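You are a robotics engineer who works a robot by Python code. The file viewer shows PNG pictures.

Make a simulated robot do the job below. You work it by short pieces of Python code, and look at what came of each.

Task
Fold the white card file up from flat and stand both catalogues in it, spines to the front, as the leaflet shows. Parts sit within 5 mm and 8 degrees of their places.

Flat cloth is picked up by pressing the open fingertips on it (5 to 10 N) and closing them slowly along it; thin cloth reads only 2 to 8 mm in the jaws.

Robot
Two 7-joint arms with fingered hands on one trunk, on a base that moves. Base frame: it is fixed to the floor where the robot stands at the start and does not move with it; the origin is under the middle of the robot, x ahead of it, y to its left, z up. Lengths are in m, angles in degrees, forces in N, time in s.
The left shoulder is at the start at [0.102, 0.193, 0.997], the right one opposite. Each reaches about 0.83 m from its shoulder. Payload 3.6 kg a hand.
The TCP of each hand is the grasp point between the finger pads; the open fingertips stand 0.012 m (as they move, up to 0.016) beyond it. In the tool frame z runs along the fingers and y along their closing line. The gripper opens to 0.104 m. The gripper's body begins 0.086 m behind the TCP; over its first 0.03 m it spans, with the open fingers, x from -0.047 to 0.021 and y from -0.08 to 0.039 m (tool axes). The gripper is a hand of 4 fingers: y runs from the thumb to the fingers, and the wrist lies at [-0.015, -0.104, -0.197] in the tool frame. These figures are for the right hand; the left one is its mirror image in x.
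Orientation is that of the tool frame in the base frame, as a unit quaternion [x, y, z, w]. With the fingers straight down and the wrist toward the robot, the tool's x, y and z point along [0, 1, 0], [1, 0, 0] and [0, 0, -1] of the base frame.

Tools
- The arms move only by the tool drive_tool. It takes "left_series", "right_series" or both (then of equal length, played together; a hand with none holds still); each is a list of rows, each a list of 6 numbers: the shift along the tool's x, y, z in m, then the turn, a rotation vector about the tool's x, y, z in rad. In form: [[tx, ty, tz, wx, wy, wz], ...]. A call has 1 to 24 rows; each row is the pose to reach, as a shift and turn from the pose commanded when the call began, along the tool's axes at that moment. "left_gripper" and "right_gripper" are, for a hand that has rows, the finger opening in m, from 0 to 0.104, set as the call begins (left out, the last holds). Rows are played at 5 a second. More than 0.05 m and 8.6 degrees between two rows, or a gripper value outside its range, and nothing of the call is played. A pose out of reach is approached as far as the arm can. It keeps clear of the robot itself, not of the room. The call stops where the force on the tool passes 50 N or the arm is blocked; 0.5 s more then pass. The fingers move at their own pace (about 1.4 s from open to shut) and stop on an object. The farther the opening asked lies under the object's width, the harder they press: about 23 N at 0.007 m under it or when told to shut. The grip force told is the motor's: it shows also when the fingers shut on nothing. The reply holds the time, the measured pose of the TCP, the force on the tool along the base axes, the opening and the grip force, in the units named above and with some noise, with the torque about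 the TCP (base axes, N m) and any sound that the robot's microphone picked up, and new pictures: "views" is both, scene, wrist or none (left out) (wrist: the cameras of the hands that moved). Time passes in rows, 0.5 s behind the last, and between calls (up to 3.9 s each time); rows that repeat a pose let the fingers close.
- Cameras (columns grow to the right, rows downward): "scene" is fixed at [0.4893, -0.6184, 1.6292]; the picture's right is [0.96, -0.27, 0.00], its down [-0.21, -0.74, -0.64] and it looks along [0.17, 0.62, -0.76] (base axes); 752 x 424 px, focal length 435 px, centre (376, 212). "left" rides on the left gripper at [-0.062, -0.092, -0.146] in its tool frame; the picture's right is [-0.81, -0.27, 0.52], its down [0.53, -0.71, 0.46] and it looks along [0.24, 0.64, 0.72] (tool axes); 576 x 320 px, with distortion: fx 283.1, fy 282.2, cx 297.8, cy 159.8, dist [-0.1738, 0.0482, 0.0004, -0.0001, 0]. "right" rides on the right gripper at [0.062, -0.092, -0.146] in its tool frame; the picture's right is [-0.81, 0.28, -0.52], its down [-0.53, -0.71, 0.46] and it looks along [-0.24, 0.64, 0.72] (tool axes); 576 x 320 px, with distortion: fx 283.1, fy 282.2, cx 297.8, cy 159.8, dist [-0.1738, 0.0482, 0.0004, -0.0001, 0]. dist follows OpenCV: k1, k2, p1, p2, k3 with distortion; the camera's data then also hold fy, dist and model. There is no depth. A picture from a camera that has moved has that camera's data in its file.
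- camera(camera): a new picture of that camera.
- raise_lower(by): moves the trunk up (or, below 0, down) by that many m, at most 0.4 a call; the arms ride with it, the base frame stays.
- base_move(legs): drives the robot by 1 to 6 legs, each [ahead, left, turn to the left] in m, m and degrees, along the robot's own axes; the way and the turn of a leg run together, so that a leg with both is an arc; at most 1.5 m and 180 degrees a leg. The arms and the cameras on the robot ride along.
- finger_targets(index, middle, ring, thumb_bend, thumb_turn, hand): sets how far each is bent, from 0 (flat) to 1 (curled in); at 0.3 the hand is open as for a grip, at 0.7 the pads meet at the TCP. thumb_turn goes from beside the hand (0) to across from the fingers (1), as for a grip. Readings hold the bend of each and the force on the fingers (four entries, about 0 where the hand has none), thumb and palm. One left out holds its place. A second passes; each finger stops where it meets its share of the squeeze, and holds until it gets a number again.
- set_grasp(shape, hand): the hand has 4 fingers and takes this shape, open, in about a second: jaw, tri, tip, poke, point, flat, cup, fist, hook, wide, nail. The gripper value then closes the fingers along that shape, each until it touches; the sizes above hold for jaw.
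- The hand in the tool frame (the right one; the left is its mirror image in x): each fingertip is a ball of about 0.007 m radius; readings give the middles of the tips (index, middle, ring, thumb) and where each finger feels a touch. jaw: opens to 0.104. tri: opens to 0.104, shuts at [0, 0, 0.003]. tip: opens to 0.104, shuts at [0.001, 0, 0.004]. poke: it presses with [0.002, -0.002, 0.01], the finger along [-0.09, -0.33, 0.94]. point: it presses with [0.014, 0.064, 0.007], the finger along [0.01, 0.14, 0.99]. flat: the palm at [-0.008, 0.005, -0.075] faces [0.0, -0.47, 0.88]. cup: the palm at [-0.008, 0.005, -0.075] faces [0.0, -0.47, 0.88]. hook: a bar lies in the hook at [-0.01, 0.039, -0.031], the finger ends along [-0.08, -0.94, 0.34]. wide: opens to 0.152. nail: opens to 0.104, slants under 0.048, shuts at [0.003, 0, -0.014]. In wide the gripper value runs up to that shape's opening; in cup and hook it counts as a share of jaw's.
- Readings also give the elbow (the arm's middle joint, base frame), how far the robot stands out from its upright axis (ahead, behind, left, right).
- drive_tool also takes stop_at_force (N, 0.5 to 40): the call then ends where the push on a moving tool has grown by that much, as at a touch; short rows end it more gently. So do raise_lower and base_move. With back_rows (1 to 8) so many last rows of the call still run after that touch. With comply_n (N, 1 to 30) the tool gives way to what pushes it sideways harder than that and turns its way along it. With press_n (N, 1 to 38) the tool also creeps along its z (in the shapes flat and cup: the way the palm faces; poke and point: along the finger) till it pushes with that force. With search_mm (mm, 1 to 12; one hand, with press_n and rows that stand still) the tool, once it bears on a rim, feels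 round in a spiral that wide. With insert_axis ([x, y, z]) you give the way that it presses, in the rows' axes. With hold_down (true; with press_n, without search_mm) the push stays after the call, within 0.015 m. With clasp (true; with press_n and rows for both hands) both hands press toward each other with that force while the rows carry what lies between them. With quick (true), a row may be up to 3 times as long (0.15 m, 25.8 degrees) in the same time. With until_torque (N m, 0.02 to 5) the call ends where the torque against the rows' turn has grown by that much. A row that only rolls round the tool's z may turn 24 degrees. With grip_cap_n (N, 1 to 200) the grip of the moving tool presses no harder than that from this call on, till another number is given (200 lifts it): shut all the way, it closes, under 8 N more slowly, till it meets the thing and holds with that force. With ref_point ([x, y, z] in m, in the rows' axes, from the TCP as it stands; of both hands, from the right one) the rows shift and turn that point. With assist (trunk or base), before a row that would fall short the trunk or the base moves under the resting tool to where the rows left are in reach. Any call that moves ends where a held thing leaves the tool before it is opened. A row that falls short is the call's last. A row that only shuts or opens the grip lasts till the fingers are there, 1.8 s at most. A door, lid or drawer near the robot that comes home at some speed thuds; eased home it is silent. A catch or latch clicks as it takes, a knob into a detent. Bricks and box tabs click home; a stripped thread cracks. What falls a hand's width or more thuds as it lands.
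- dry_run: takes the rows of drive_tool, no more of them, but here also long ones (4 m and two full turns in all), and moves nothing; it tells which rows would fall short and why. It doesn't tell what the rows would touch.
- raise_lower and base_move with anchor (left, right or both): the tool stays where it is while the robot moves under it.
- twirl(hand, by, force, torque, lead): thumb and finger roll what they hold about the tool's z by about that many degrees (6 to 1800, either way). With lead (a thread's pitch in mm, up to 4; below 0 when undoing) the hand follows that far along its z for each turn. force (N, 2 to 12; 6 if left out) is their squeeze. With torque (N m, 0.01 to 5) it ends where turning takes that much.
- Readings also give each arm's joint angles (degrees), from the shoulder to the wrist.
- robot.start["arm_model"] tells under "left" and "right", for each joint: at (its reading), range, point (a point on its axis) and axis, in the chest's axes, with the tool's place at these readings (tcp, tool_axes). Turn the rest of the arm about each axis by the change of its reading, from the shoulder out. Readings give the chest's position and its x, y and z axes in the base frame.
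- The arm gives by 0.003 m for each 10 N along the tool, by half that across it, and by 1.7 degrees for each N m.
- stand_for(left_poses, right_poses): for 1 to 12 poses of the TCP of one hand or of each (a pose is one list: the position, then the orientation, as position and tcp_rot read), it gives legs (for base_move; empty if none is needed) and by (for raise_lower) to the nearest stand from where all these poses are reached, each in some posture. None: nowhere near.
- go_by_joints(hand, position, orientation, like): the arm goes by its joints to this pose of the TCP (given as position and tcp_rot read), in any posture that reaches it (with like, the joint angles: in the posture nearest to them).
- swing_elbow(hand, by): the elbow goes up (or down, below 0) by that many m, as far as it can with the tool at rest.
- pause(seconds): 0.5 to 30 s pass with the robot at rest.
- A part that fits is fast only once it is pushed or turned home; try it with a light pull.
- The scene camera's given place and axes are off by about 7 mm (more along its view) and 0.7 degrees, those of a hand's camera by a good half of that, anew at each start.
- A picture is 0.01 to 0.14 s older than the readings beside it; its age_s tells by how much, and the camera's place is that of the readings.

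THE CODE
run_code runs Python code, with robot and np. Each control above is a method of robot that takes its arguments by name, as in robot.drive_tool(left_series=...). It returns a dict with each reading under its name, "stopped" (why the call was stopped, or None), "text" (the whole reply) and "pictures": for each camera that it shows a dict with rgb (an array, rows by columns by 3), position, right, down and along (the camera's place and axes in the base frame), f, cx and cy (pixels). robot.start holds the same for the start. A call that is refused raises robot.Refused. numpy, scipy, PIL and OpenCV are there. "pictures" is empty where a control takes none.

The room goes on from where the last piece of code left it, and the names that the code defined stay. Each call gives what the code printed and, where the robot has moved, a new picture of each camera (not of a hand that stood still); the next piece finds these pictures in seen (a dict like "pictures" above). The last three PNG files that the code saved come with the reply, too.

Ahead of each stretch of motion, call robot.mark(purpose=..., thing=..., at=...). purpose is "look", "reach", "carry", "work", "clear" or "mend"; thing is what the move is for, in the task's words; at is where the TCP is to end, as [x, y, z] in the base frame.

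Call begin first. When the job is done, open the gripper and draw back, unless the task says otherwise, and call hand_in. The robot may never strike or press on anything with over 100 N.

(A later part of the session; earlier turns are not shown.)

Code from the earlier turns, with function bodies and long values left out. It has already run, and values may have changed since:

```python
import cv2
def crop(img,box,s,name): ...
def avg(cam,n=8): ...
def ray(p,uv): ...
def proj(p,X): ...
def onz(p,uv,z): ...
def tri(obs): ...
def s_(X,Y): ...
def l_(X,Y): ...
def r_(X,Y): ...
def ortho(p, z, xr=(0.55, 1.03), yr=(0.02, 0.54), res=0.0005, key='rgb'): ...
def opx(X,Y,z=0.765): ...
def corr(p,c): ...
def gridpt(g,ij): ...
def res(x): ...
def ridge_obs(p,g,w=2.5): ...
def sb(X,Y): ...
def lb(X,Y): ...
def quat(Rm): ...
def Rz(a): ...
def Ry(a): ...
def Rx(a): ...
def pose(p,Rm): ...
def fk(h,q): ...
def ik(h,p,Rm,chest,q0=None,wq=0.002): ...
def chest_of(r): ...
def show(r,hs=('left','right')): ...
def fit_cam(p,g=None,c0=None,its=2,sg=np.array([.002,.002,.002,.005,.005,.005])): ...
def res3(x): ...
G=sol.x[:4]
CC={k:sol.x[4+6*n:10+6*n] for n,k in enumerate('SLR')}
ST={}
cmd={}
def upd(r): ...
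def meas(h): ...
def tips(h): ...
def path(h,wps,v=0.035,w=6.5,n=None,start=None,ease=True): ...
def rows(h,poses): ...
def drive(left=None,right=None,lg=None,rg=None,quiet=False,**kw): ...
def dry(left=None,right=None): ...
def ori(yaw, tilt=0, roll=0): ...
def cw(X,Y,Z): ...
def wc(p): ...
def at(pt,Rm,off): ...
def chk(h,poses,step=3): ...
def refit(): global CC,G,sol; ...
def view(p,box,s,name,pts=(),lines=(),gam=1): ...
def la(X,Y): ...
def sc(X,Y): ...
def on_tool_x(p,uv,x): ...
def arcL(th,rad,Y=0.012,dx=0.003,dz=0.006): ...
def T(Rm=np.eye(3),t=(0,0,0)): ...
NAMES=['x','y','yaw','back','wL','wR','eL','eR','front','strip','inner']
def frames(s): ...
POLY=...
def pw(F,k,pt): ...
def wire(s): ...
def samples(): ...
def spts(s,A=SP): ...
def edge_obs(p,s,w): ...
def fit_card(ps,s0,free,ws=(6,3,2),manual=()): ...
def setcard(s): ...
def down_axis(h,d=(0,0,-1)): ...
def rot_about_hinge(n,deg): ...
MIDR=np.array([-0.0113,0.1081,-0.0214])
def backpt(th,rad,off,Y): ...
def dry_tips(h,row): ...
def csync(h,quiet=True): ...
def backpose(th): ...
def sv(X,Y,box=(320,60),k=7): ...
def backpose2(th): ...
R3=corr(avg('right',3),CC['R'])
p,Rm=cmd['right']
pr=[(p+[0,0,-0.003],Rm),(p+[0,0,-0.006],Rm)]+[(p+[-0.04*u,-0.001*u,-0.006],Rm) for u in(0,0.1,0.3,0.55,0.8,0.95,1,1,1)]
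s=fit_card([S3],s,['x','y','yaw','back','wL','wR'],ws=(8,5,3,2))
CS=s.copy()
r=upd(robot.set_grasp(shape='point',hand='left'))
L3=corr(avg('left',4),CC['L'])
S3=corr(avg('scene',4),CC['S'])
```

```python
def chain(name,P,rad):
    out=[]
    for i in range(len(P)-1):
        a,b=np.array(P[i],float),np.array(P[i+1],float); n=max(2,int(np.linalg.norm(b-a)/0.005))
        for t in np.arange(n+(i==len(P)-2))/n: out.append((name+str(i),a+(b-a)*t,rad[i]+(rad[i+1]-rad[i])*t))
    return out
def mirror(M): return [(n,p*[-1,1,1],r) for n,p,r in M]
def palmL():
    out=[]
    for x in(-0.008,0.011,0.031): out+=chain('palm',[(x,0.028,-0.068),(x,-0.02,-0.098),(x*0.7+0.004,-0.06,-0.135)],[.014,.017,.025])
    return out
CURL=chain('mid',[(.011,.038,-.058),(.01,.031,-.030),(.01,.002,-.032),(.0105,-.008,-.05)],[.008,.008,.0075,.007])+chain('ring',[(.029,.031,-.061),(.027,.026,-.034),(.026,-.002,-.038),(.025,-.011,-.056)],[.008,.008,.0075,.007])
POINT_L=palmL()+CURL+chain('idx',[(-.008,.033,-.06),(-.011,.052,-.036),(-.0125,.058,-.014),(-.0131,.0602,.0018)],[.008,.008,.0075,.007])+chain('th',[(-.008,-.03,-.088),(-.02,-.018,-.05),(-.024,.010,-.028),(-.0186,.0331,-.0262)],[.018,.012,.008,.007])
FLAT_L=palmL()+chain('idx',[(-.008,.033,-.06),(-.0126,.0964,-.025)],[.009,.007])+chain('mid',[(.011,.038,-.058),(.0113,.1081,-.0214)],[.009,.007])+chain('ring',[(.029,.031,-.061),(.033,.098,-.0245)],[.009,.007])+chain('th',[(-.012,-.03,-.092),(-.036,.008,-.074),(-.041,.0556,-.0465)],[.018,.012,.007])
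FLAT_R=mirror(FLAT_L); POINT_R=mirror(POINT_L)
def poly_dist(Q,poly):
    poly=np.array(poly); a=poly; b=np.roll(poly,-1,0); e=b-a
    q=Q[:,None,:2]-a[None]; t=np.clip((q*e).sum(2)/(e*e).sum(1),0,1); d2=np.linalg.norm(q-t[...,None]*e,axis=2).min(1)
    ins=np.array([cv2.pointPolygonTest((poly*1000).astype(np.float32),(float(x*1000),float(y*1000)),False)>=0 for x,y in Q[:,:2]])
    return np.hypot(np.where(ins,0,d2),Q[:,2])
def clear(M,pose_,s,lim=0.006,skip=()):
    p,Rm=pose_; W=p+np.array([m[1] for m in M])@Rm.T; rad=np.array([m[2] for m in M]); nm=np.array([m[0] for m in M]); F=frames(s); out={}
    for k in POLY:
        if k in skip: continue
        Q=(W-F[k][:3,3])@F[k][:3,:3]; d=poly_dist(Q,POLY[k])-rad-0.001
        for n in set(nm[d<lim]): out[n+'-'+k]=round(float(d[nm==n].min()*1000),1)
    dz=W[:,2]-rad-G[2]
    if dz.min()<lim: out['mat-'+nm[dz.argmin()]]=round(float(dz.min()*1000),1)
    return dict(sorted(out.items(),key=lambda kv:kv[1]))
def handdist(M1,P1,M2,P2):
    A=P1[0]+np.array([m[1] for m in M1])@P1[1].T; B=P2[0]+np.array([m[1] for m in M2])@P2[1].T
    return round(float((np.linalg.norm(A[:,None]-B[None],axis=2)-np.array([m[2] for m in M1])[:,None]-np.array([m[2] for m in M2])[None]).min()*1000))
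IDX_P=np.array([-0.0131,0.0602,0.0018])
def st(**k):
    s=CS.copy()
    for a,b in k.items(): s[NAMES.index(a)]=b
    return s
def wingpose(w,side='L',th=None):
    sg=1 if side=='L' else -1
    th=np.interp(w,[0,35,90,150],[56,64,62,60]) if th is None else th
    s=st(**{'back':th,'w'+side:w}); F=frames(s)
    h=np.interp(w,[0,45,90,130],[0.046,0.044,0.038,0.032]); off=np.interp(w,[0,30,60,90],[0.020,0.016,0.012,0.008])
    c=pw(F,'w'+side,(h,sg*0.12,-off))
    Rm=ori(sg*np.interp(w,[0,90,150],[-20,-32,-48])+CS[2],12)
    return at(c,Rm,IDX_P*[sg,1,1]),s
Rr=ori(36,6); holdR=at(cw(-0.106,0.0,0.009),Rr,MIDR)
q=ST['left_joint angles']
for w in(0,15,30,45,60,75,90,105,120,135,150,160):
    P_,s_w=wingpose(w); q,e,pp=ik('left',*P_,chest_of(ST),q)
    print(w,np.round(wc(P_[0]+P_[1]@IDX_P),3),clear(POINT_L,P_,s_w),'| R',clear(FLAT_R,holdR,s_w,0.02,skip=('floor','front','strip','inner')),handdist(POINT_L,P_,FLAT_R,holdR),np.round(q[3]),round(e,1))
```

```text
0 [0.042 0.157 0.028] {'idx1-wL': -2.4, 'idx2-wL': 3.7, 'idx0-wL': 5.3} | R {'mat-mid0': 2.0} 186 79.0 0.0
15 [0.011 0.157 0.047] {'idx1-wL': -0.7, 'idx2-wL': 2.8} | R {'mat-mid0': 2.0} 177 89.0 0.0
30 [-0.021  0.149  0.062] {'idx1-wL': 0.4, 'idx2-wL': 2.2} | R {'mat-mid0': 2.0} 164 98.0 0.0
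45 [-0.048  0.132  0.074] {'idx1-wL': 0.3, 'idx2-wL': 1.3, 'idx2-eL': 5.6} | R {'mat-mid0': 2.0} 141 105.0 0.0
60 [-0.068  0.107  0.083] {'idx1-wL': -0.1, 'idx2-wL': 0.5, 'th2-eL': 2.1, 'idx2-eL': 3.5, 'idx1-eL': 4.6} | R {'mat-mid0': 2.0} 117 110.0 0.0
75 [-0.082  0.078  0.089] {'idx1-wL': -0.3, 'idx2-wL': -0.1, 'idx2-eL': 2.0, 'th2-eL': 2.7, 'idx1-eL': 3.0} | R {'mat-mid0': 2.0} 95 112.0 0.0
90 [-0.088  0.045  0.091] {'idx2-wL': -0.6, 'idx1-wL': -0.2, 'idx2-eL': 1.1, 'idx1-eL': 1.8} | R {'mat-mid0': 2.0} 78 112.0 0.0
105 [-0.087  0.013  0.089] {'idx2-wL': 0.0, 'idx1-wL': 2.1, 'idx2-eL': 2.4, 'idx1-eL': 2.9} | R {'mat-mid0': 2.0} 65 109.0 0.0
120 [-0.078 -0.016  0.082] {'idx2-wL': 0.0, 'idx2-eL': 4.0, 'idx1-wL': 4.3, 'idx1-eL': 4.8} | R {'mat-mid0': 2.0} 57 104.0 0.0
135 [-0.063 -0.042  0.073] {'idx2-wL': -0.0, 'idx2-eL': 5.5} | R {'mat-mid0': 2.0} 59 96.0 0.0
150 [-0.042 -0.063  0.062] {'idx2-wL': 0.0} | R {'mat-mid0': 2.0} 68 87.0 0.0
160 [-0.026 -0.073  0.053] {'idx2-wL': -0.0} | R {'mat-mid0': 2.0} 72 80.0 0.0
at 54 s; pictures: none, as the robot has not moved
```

```python
def wingpose(w,side='L',th=None):
    sg=1 if side=='L' else -1
    th=np.interp(w,[0,35,90,150],[56,64,62,60]) if th is None else th
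    s=st(**{'back':th,'w'+side:w}); F=frames(s)
    h=np.interp(w,[0,45,90,130],[0.050,0.046,0.039,0.032]); off=np.interp(w,[0,30,60,90],[0.023,0.017,0.012,0.008])
    c=pw(F,'w'+side,(h,sg*0.117,-off))
    Rm=ori(sg*np.interp(w,[0,90,150],[-20,-32,-48])+CS[2],12)
    return at(c,Rm,IDX_P*[sg,1,1]),s
P0,_=wingpose(0); P0=(P0[0]+[0.006,0.002,0],P0[1])
pl=path('left',[(P0[0]+[0.012,-0.012,0.075],P0[1]),(P0[0]+[0.006,0,0.025],P0[1]),P0],n=10)
for P_ in pl: print(clear(POINT_L,P_,CS),end=' ')
p,Rm=cmd['right']
pr=path('right',[(p+[0.005,0,0.024],Rm),at(cw(-0.108,0.0,0.019),Rr,MIDR),at(cw(-0.106,0.0,0.0095),Rr,MIDR)],n=10,v=0.02)
dry(pl,pr)
robot.mark(purpose='reach',thing='white card file: floor and left side',at=[float(v) for v in pl[-1][0]])
r=drive(pl,pr)
r=drive(right=[cmd['right']]*5,press_n=10,hold_down=True,insert_axis=down_axis('right'))
print(np.round(wc(tips('right')),4)); print(np.round(wc(tips('left')),4))
S3=corr(avg('scene',4),CC['S']); s=fit_card([S3],CS,['x','y','yaw','back','wL','wR'])
view(S3,(300,60,470,210),6,'a.png',lines=wire(s))
```

```text
{} {} {} {} {} {} {} {} {} {'th2-wL': 3.0, 'idx1-wL': 4.6} every row is in reach
left fingertips at the last pose, as now bent (base frame): [[0.871, 0.449, 0.794], [0.826, 0.487, 0.861], [0.828, 0.502, 0.866], [0.851, 0.45, 0.826]]
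right fingertips at the last pose, as now bent (base frame): [[0.697, 0.297, 0.778], [0.72, 0.286, 0.774], [0.725, 0.261, 0.776], [0.65, 0.299, 0.804]]
t 56.7 stopped None []
left [0.8192, 0.4772, 0.8087] F [0.2, 0.2, 1.3] gap 0.0001 grip 0.0 ff [0.3, 0.0, 0.1, 0.0, 0.1, 0.0] q [92.3, 37.6, -55.2, 75.7, 58.3, -73.7, 12.1] elb [0.4995, 0.6263, 0.9995]
right [0.6262, 0.23, 0.7648] F [0.8, -0.2, 0.7] gap 0.0 grip 0.1 ff [0.0, 0.8, 0.0, 0.1, 0.0, 0.0] q [88.1, 39.6, -79.9, 121.1, -140.2, 70.1, -133.9] elb [0.4842, -0.1077, 0.9687]
  err mm [-0.5 -1.   0.7] deg 0.1
  err mm [0.9 0.2 0.9] deg 0.3
["left joints allow a turn about the tool's z of: [50.0, -110.0]", "right joints allow a turn about the tool's z of: [320.0, -30.0]", 'stops so far: 1, the hardest at 50 N']
t 58.2 stopped None []
right [0.6258, 0.2301, 0.7583] F [-0.5, 0.6, 4.3] gap 0.0 grip 0.1 ff [0.1, 4.1, 0.0, 0.0, 0.1, 0.0] q [87.1, 39.8, -80.3, 121.1, -142.6, 68.9, -133.4] elb [0.4803, -0.1091, 0.9633]
  err mm [ 0.5  0.3 -5.6] deg 1.5
["right joints allow a turn about the tool's z of: [320.0, -30.0]", 'stops so far: 1, the hardest at 50 N']
[[-1.282e-01  1.240e-02  1.110e-02]
 [-1.058e-01  1.000e-04  7.900e-03]
 [-1.031e-01 -2.400e-02  1.010e-02]
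 [-1.764e-01  1.650e-02  3.580e-02]]
[[0.0509 0.1558 0.0299]
 [0.0105 0.1947 0.1032]
 [0.014  0.2102 0.1082]
 [0.0298 0.1581 0.0652]]
fit {'x': np.float64(0.8267), 'y': np.float64(0.2907), 'yaw': np.float64(2.9), 'back': np.float64(55.9), 'wL': np.float64(-0.5), 'wR': np.float64(-1.2)} [349] med 0.12
at 58 s; pictures: scene, right, left, a.png
```

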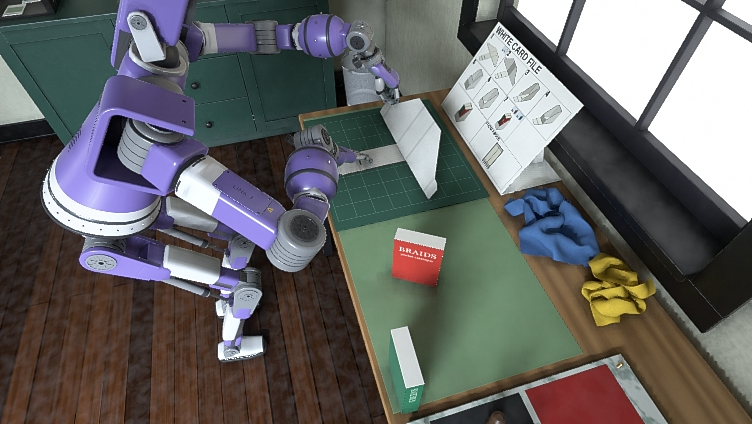

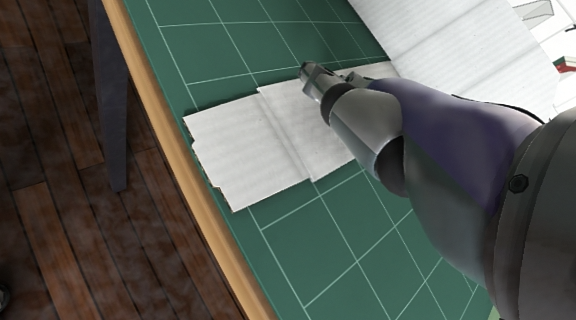

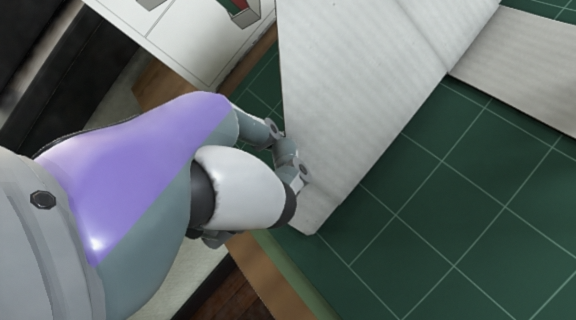

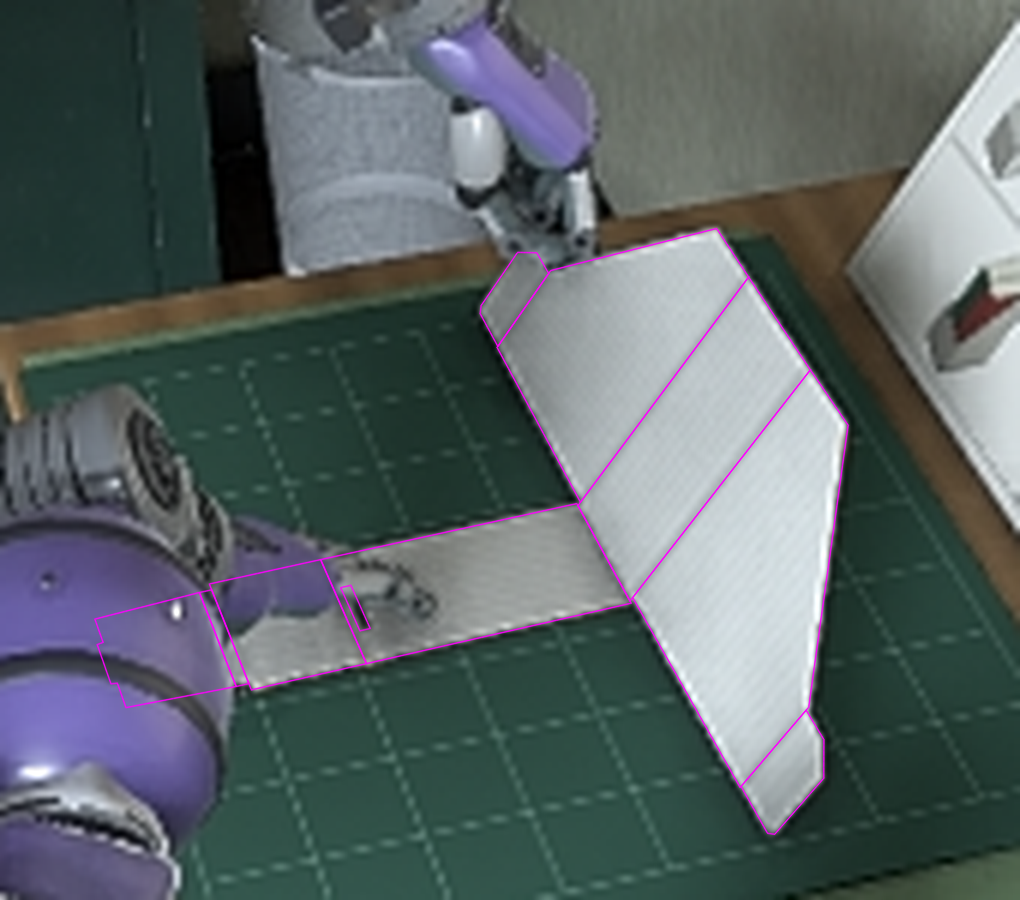

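```python
pl=[wingpose(w)[0] for w in(0,3,8,15,23,32,41,50,59,68,77,86,94,101,105)]
robot.mark(purpose='work',thing='white card file: fold the left side',at=[float(v) for v in pl[-1][0]])
r=drive(left=pl+[pl[-1]]*2); show(r,['right']); print(r.get('left_touch'),np.round(wc(tips('left'))[0],4))
S3=corr(avg('scene',4),CC['S']); L3=corr(avg('left',4),CC['L'])
s=fit_card([S3],st(back=62,wL=105),['x','y','yaw','back','wL','wR'],ws=(8,5,3,2))
view(S3,(300,60,470,210),6,'a.png',lines=wire(s)); view(L3,(150,0,576,320),3,'b.png',lines=wire(s))
```

```text
t 62.2 stopped None []
left [0.7066, 0.3482, 0.8716] F [10.7, 9.5, 10.3] gap 0.0001 grip 0.0 ff [16.0, 0.0, 0.0, 0.1, 0.1, 0.1] q [93.2, 37.2, -57.7, 109.3, 58.3, -86.7, 29.1] elb [0.5055, 0.6237, 0.9964]
  err mm [6.3 4.8 5.3] deg 2.6
["left joints allow a turn about the tool's z of: [130.0, -170.0]", 'stops so far: 1, the hardest at 50 N']
t 62.2 stopped None []
right [0.6268, 0.2327, 0.7615] F [-1.2, -2.3, 10.8] gap 0.096 grip 0.0 ff [0.0, 10.0, 0.0, 0.0, 0.0, 0.0] q [87.0, 40.2, -80.1, 121.7, -143.3, 68.4, -133.2] elb [0.4822, -0.1101, 0.9673]
[[-0.017, 0.0629, 0.0042], None, None, None] [-0.0741  0.0174  0.0963]
fit {'x': np.float64(0.826), 'y': np.float64(0.3012), 'yaw': np.float64(8.9), 'back': np.float64(41.4), 'wL': np.float64(111.9), 'wR': np.float64(-13.1)} [164] med 0.28
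at 62 s; pictures: scene, right, left, a.png, b.png
```

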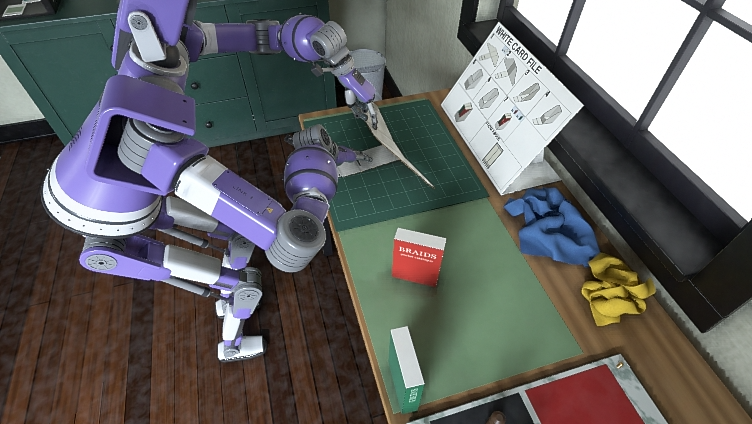

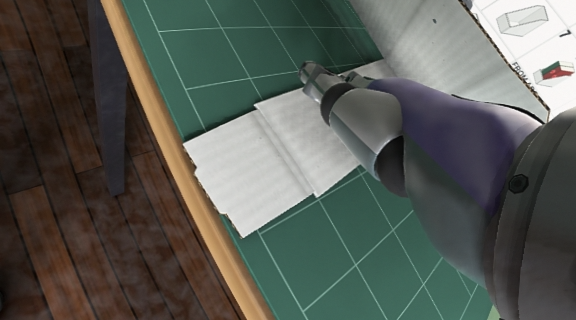

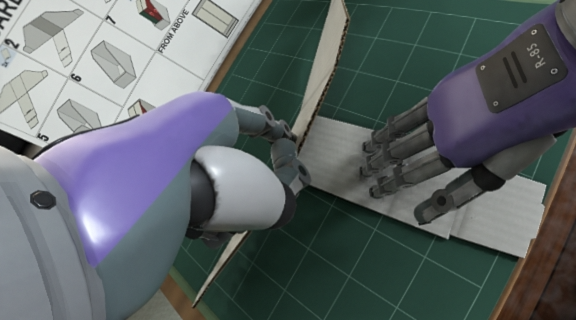

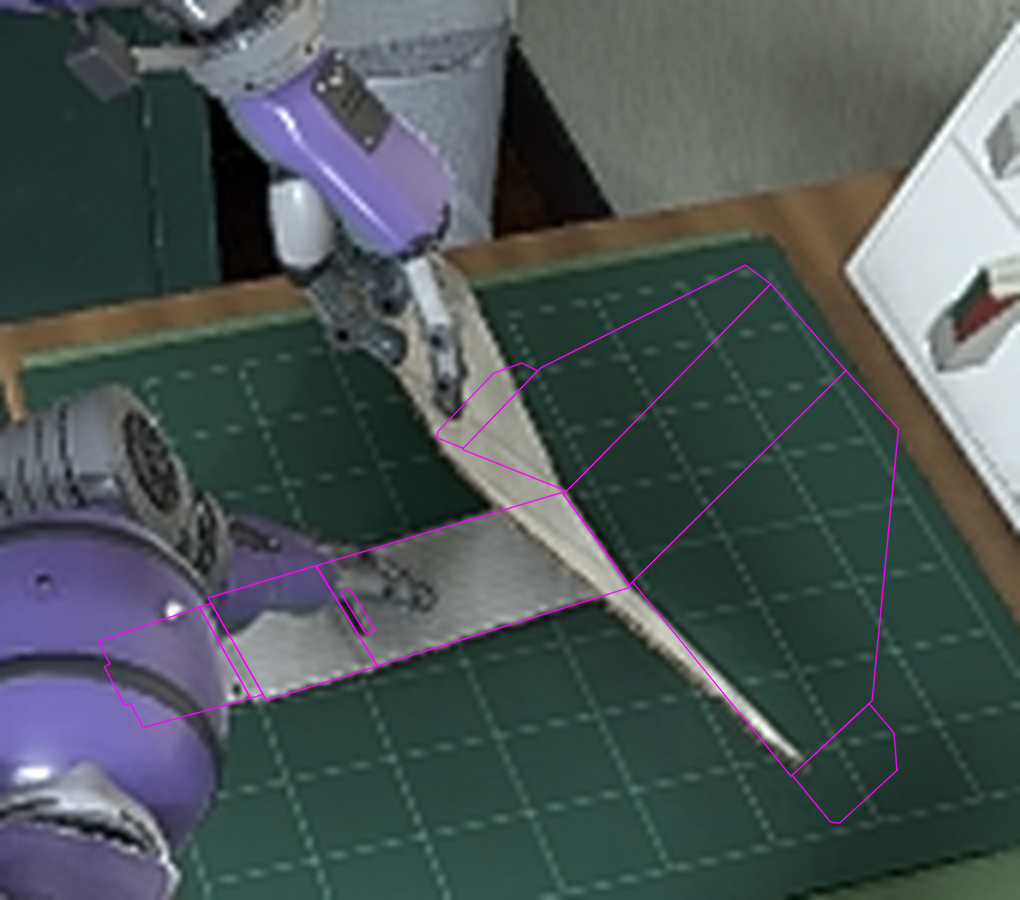

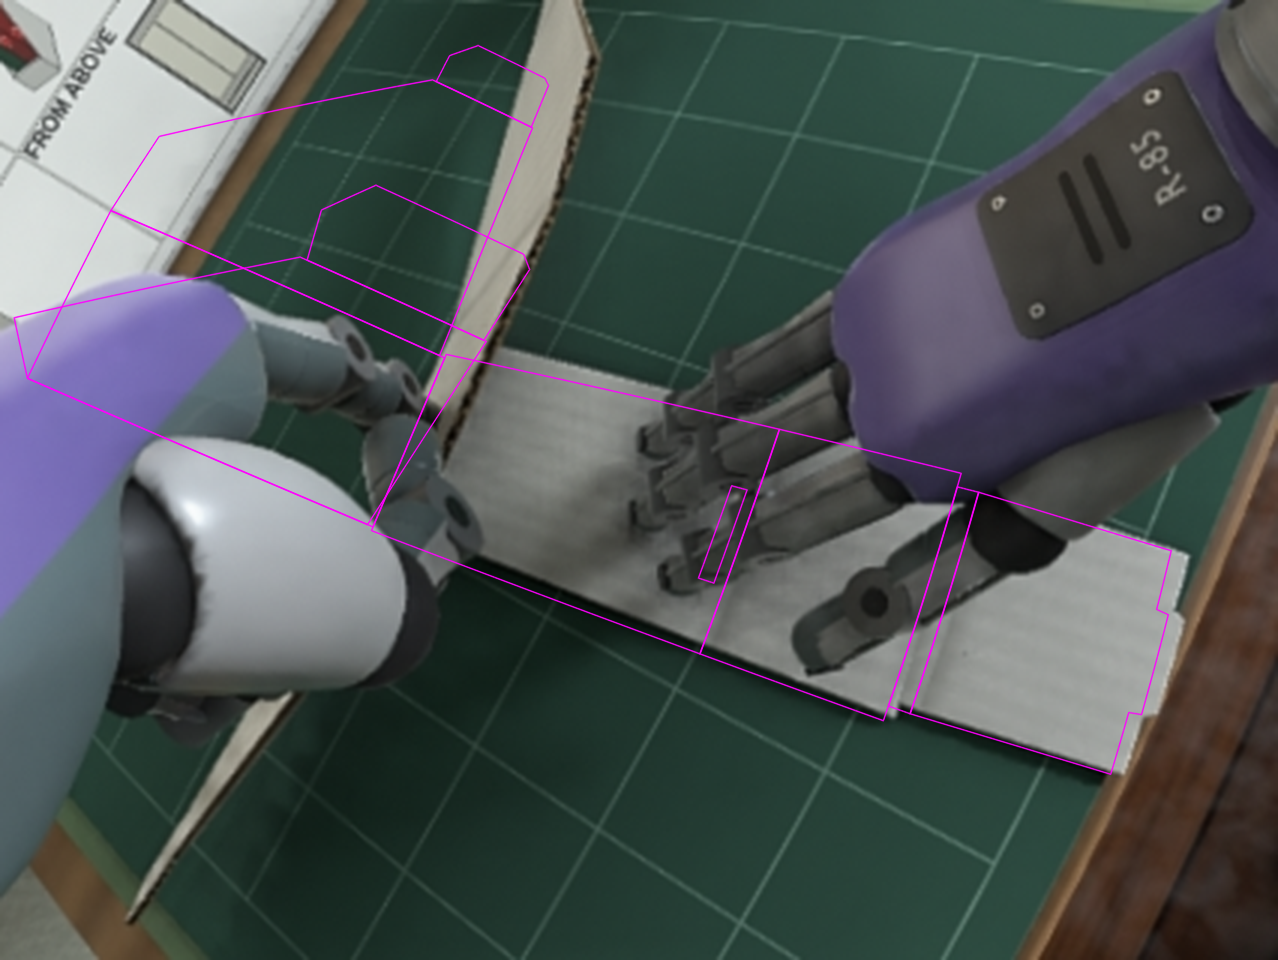

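```python
def bp(th,h,Y,off,Rm):
    F=frames(st(back=th)); return at(pw(F,'back',(h,Y,-off)),Rm,IDX_P)
p,Rm=cmd['left']; print(np.round(wc(p+Rm@IDX_P),4))
pl=path('left',[bp(122,0.122,0.025,0.011,ori(-32,12)),bp(105,0.125,0.04,0.011,ori(-28,12)),bp(88,0.126,0.055,0.011,ori(-22,12))],n=8)
for P_,t in zip(pl,np.linspace(126,88,8)): print(clear(POINT_L,P_,st(back=t)))
robot.mark(purpose='mend',thing='white card file: ease the back to upright',at=[float(v) for v in pl[-1][0]])
r=drive(left=pl); show(r,['right']); print(r.get('left_touch'),np.round(wc(tips('left'))[0],4))
S3=corr(avg('scene',4),CC['S']); L3=corr(avg('left',4),CC['L'])
s=fit_card([S3],st(back=88,yaw=6,y=0.295),['x','y','yaw','back','wL','wR'],ws=(8,5,3,2))
fit_card([L3],s,['x','y','yaw','back','wR'])
view(S3,(300,60,470,210),6,'a.png',lines=wire(s)); view(L3,(150,0,576,320),3,'b.png',lines=wire(s))
```

```text
[-0.0838  0.0142  0.0877]
{'idx2-back': -7.5, 'idx1-back': -1.1, 'mid1-wL': 5.8}
{'idx2-back': -7.1, 'idx1-back': -1.5, 'mid1-wL': 5.7}
{'idx2-back': -7.9, 'idx1-back': -0.8, 'idx2-wL': 3.2, 'idx1-wL': 4.9}
{'idx2-back': -6.0, 'idx2-wL': -2.7, 'idx1-back': 1.8, 'idx1-wL': 2.7}
{'idx2-wL': -2.1, 'idx2-back': -1.8, 'idx1-wL': 3.9, 'idx1-back': 4.1}
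{'idx2-wL': 1.0, 'idx2-back': 4.2, 'idx1-wL': 4.9}
{'idx2-wL': 2.9, 'idx1-wL': 4.8}
{'idx2-wL': 2.6, 'idx1-wL': 2.7}
t 64.4 stopped None []
left [0.7892, 0.3803, 0.9067] F [-0.3, 0.9, 1.0] gap 0.0001 grip 0.1 ff [0.1, 0.1, 0.1, 0.0, 0.1, 0.0] q [101.2, 31.4, -55.6, 86.9, 60.0, -88.1, 22.4] elb [0.5342, 0.5928, 1.026]
  err mm [-0.6 -0.   1.7] deg 0.3
["left joints allow a turn about the tool's z of: [80.0, -120.0]", 'stops so far: 1, the hardest at 50 N']
t 64.4 stopped None []
right [0.6285, 0.2324, 0.7601] F [-2.5, -2.1, 10.2] gap 0.096 grip 0.0 ff [0.1, 9.8, 0.0, 0.1, 0.1, 0.0] q [86.9, 40.0, -80.2, 121.3, -143.2, 68.2, -133.3] elb [0.4785, -0.1115, 0.9635]
None [0.0174 0.0516 0.1295]
fit {'x': np.float64(0.8209), 'y': np.float64(0.2975), 'yaw': np.float64(7.6), 'back': np.float64(82.4), 'wL': np.float64(-1.3), 'wR': np.float64(-1.7)} [322] med 0.12
fit {'x': np.float64(0.8227), 'y': np.float64(0.2958), 'yaw': np.float64(7.8), 'back': np.float64(82.7), 'wR': np.float64(-1.1)} [267] med 0.11
at 64 s; pictures: scene, left, a.png, b.png
```

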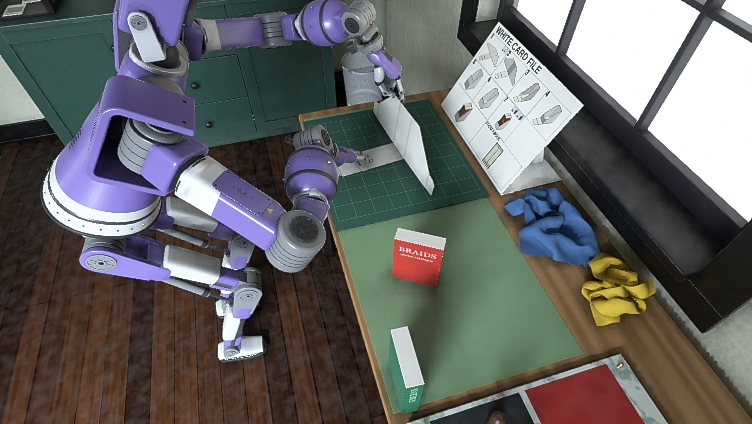

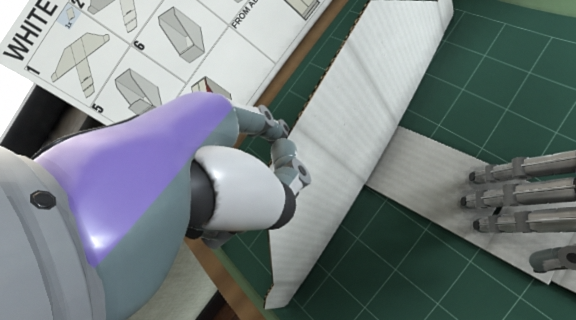

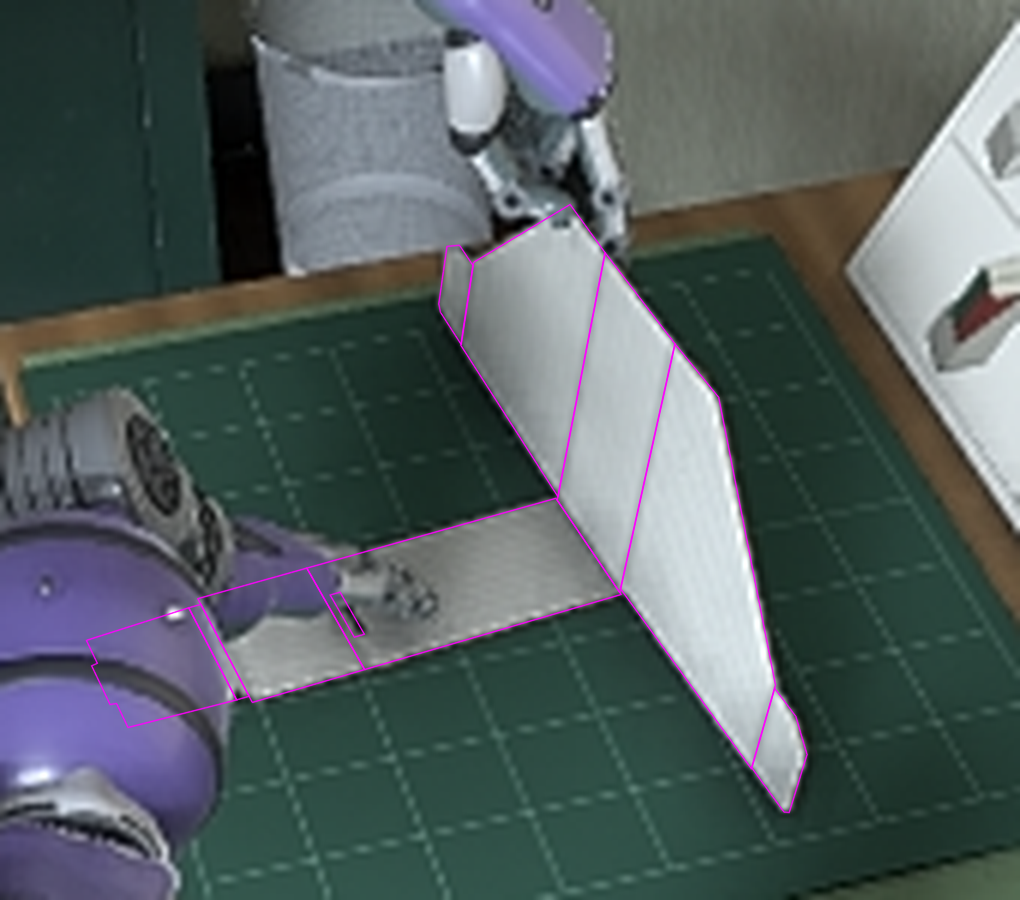

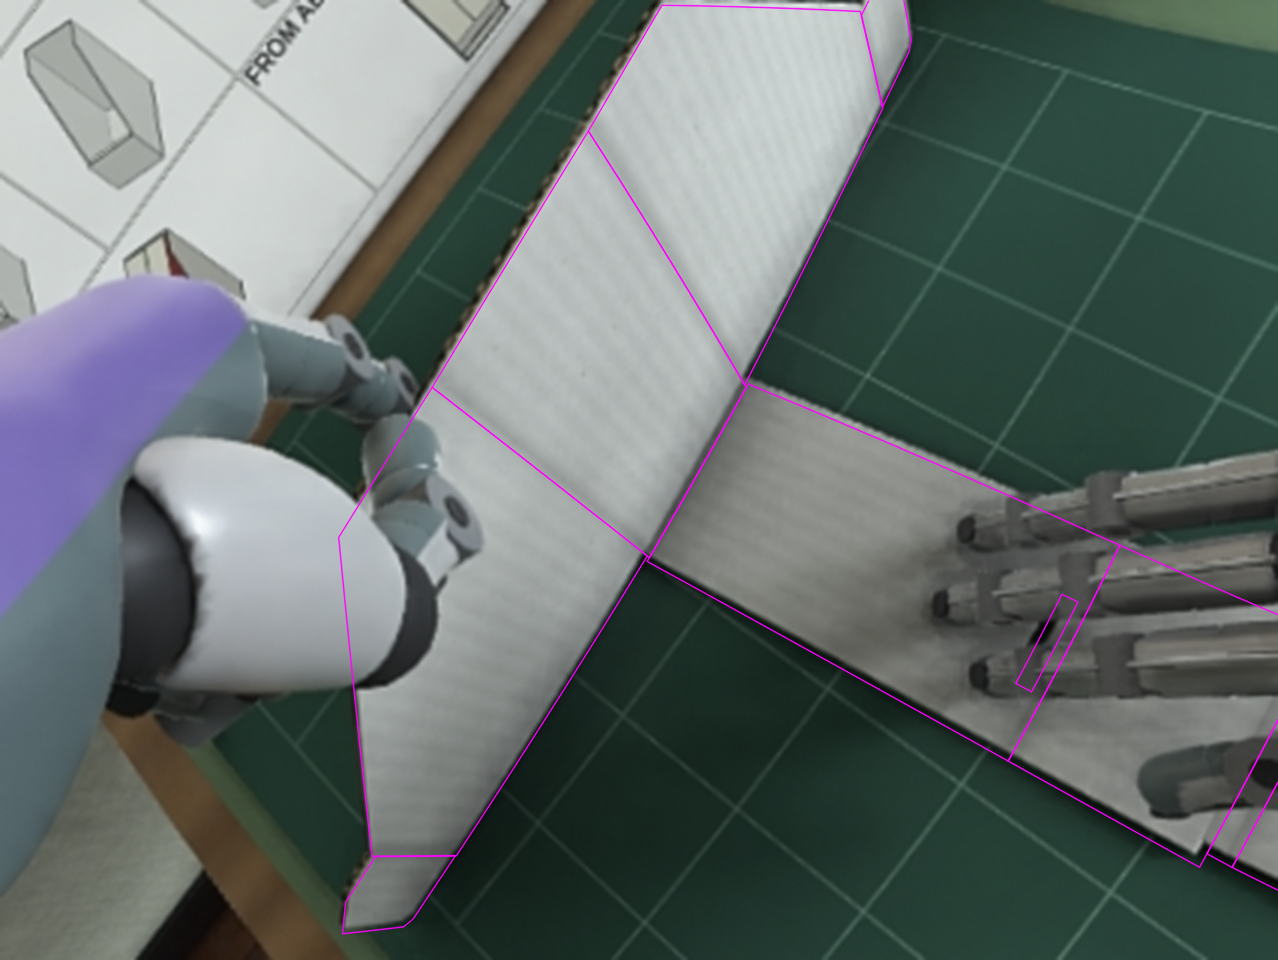

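```python
CS=np.r_[0.8218,0.2965,7.7,56,np.zeros(7)]; setcard(CS)
csync('left',False); csync('right',False)
p,Rm=cmd['left']
pl=path('left',[(p+[0.012,0.012,0.022],Rm),(p+[0.015,0.06,0.035],Rm),at([0.835,0.475,0.915],ori(-25,12),IDX_P)],n=14)
p,Rm=cmd['right']
preR=(cw(0.062,-0.004,0.158),ori(CS[2],-3))
pr=[cmd['right']]*2+path('right',[(p+[0.0,0,0.04],Rm),(cw(-0.11,-0.035,0.135),ori(24,2)),preR],n=12)
for P_ in pr: print(clear(FLAT_R,P_,CS,0.012),end=' ')
print([handdist(POINT_L,a,FLAT_R,b) for a,b in zip(pl,pr)])
chk('right',pr,4); dry(pl,pr)
```

```text
left cmd-meas mm [ 0.7  0.3 -1.7] deg [ 0.08 -0.18  0.22]
right cmd-meas mm [-2.5 -2.4 -6.7] deg [-1.27  1.92  0.16]
{'mat-mid0': -8.0, 'mid0-floor': -7.0, 'ring0-floor': -5.6, 'idx0-floor': -5.0, 'idx0-front': 2.0, 'mid0-front': 9.9} {'mat-mid0': -8.0, 'mid0-floor': -7.0, 'ring0-floor': -5.6, 'idx0-floor': -5.0, 'idx0-front': 2.0, 'mid0-front': 9.9} {} {} {} {} {} {} {} {} {} {} {} {} [179, 189, 181, 172, 159, 139, 122, 116, 111, 111, 110, 117, 126, 134]
right 0 [0.626 0.23  0.753] [  88.   40.  -80.  120. -141.   69. -134.] 0.0 elb [ 0.48 -0.11  0.97] wr [0.57 0.17 0.96]
right 4 [0.637 0.232 0.829] [  95.   39.  -75.  124. -133.   78. -131.] 0.0 elb [ 0.5  -0.11  1.  ] wr [0.57 0.17 1.03]
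right 8 [0.743 0.254 0.906] [ 105.   28.  -70.  105. -129.   82. -130.] 0.0 elb [ 0.54 -0.05  1.04] wr [0.65 0.2  1.11]
right 12 [0.859 0.292 0.922] [ 111.   11.  -71.   71. -134.   75. -132.] 0.0 elb [0.57 0.04 1.06] wr [0.75 0.26 1.11]
right 13 [0.884 0.301 0.922] [ 113.    6.  -71.   61. -135.   72. -134.] 0.0 elb [0.58 0.06 1.07] wr [0.77 0.27 1.11]
every row is in reach
left fingertips at the last pose, as now bent (base frame): [[0.837, 0.473, 0.916], [0.797, 0.518, 0.987], [0.801, 0.533, 0.993], [0.813, 0.481, 0.949]]
right fingertips at the last pose, as now bent (base frame): [[0.976, 0.326, 0.952], [0.989, 0.305, 0.947], [0.984, 0.281, 0.952], [0.931, 0.349, 0.972]]
at 64 s; pictures: scene
```

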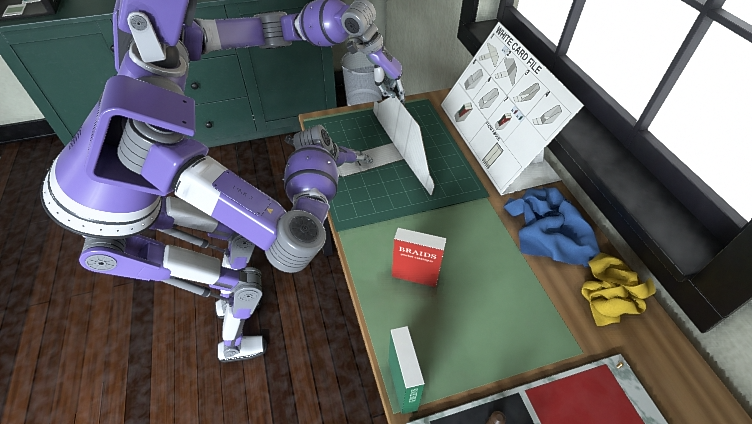

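```python
robot.mark(purpose='reach',thing='white card file: top edge of the back',at=[float(v) for v in preR[0]])
r=drive(pl,pr)
r=upd(robot.set_grasp(shape='jaw',hand='right')); print(r['right_fingertips'],r['right_finger_gap'])
S3=corr(avg('scene',4),CC['S']); L3=corr(avg('left',4),CC['L']); R3=corr(avg('right',4),CC['R'])
s=fit_card([S3],CS,['x','y','yaw','back','wL','wR'],ws=(8,5,3,2))
fit_card([L3],s,['x','y','yaw','back']); fit_card([R3],s,['x','y','yaw','back'])
view(R3,(0,0,576,320),2.5,'a.png',tips('right'),wire(s))
```

```text
t 67.7 stopped None []
left [0.7858, 0.513, 0.9288] F [0.6, -0.9, -0.5] gap 0.0001 grip 0.0 ff [0.0, 0.0, 0.1, 0.0, 0.0, 0.0] q [100.6, 45.9, -49.3, 84.8, 69.7, -87.5, 4.4] elb [0.487, 0.6648, 1.0422]
right [0.8824, 0.3017, 0.923] F [0.1, -0.4, 0.2] gap 0.096 grip 0.0 ff [0.0, 0.0, 0.1, 0.0, 0.1, 0.0] q [113.0, 6.2, -71.5, 61.8, -134.6, 72.6, -133.3] elb [0.5789, 0.0616, 1.0689]
  err mm [-1.7  1.4 -0.5] deg 0.1
  err mm [-1.4  0.9  0.7] deg 0.4
["left joints allow a turn about the tool's z of: [70.0, -140.0]", "right joints allow a turn about the tool's z of: [50.0, -30.0]", 'stops so far: 1, the hardest at 50 N']
[[0.0065, 0.0586, 0.003], [-0.0114, 0.0595, 0.0038], [-0.0283, 0.0656, -0.002], [0.0105, -0.0514, 0.0045]] 0.0998
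fit {'x': np.float64(0.8217), 'y': np.float64(0.2976), 'yaw': np.float64(7.5), 'back': np.float64(65.3), 'wL': np.float64(-0.6), 'wR': np.float64(-1.6)} [351] med 0.12
fit {'x': np.float64(0.8243), 'y': np.float64(0.2926), 'yaw': np.float64(7.5), 'back': np.float64(65.0)} [249] med 0.19
fit {'x': np.float64(0.8225), 'y': np.float64(0.2954), 'yaw': np.float64(7.3), 'back': np.float64(65.0)} [144] med 0.27
at 69 s; pictures: scene, right, left, a.png
```

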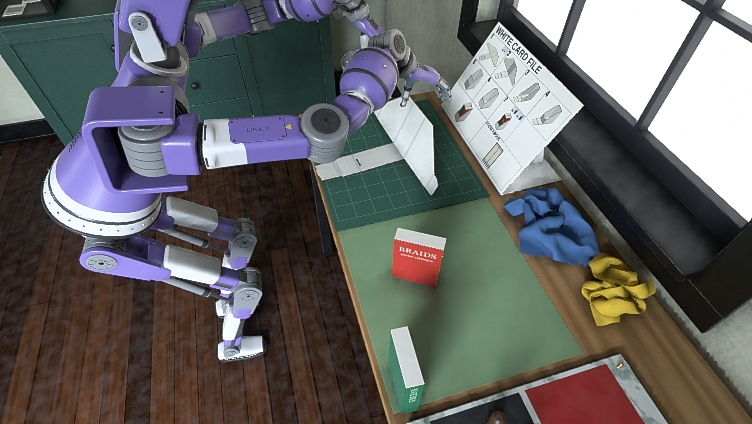

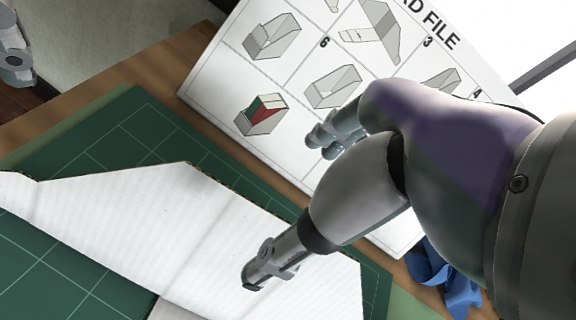

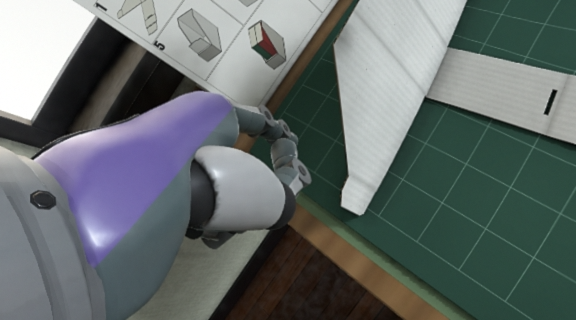

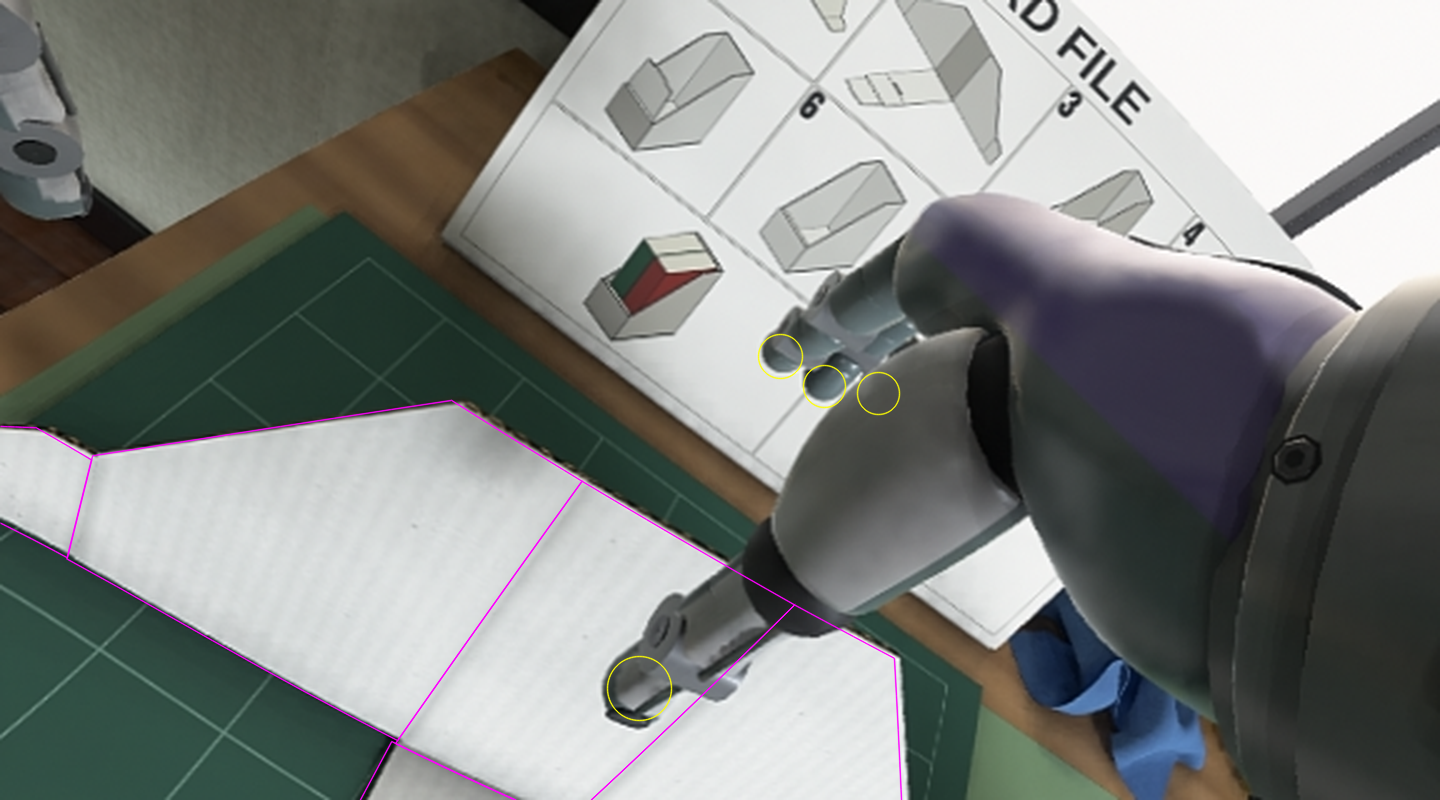

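```python
CS=np.r_[0.8228,0.296,7.5,65,np.zeros(7)]; setcard(CS)
csync('right')
def pinchpose(th,Y,tilt,h=0.121,dz=0):
    F=frames(st(back=th)); return (pw(F,'back',(h,Y,0))+[0,0,dz],ori(CS[2],tilt))
a=pinchpose(65,-0.004,3,0.124)
robot.mark(purpose='reach',thing='white card file: top edge of the back',at=[float(v) for v in a[0]])
r=drive(right=path('right',[a],n=5),rg=0.046,quiet=True)
pr=[pinchpose(t,-0.004,ti,h) for t,ti,h in((68,4,.1235),(73,5,.123),(78,6,.122),(82,6,.1215),(84,6,.121),(84,6,.121))]
r=drive(right=pr,rg=0.0); print(ST['right_fingertips'],r.get('right_touch'))
S3=corr(avg('scene',4),CC['S']); L3=corr(avg('left',4),CC['L'])
s=fit_card([S3],st(back=84),['x','y','yaw','back','wL','wR'],ws=(8,5,3,2)); fit_card([L3],s,['x','y','yaw','back'])
view(S3,(300,60,470,210),6,'a.png',lines=wire(s))
```

```text
t 71.8 stopped None []
right [0.836, 0.2933, 0.8853] F [-0.1, 0.7, 0.4] gap 0.0019 grip 0.0 ff [0.0, 0.1, 0.4, 0.0, 0.4, 0.0] q [109.1, 9.2, -71.2, 69.3, -131.4, 79.7, -131.3] elb [0.5732, 0.0427, 1.0475]
  err mm [ 0.1 -0.4 -0.2] deg 0.2
["right joints allow a turn about the tool's z of: [60.0, -30.0]", 'stops so far: 1, the hardest at 50 N']
[[0.0065, 0.0057, 0.0048], [-0.0105, 0.0064, 0.0042], [-0.028, 0.0037, 0.0004], [0.0, -0.0118, 0.003]] [None, None, [-0.0275, -0.0016, 0.0006], [0.0002, -0.0034, 0.0026]]
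fit {'x': np.float64(0.8196), 'y': np.float64(0.2963), 'yaw': np.float64(6.5), 'back': np.float64(84.1), 'wL': np.float64(-0.8), 'wR': np.float64(-1.7)} [297] med 0.12
fit {'x': np.float64(0.8222), 'y': np.float64(0.2911), 'yaw': np.float64(6.3), 'back': np.float64(84.0)} [207] med 0.19
at 72 s; pictures: scene, right, a.png
```

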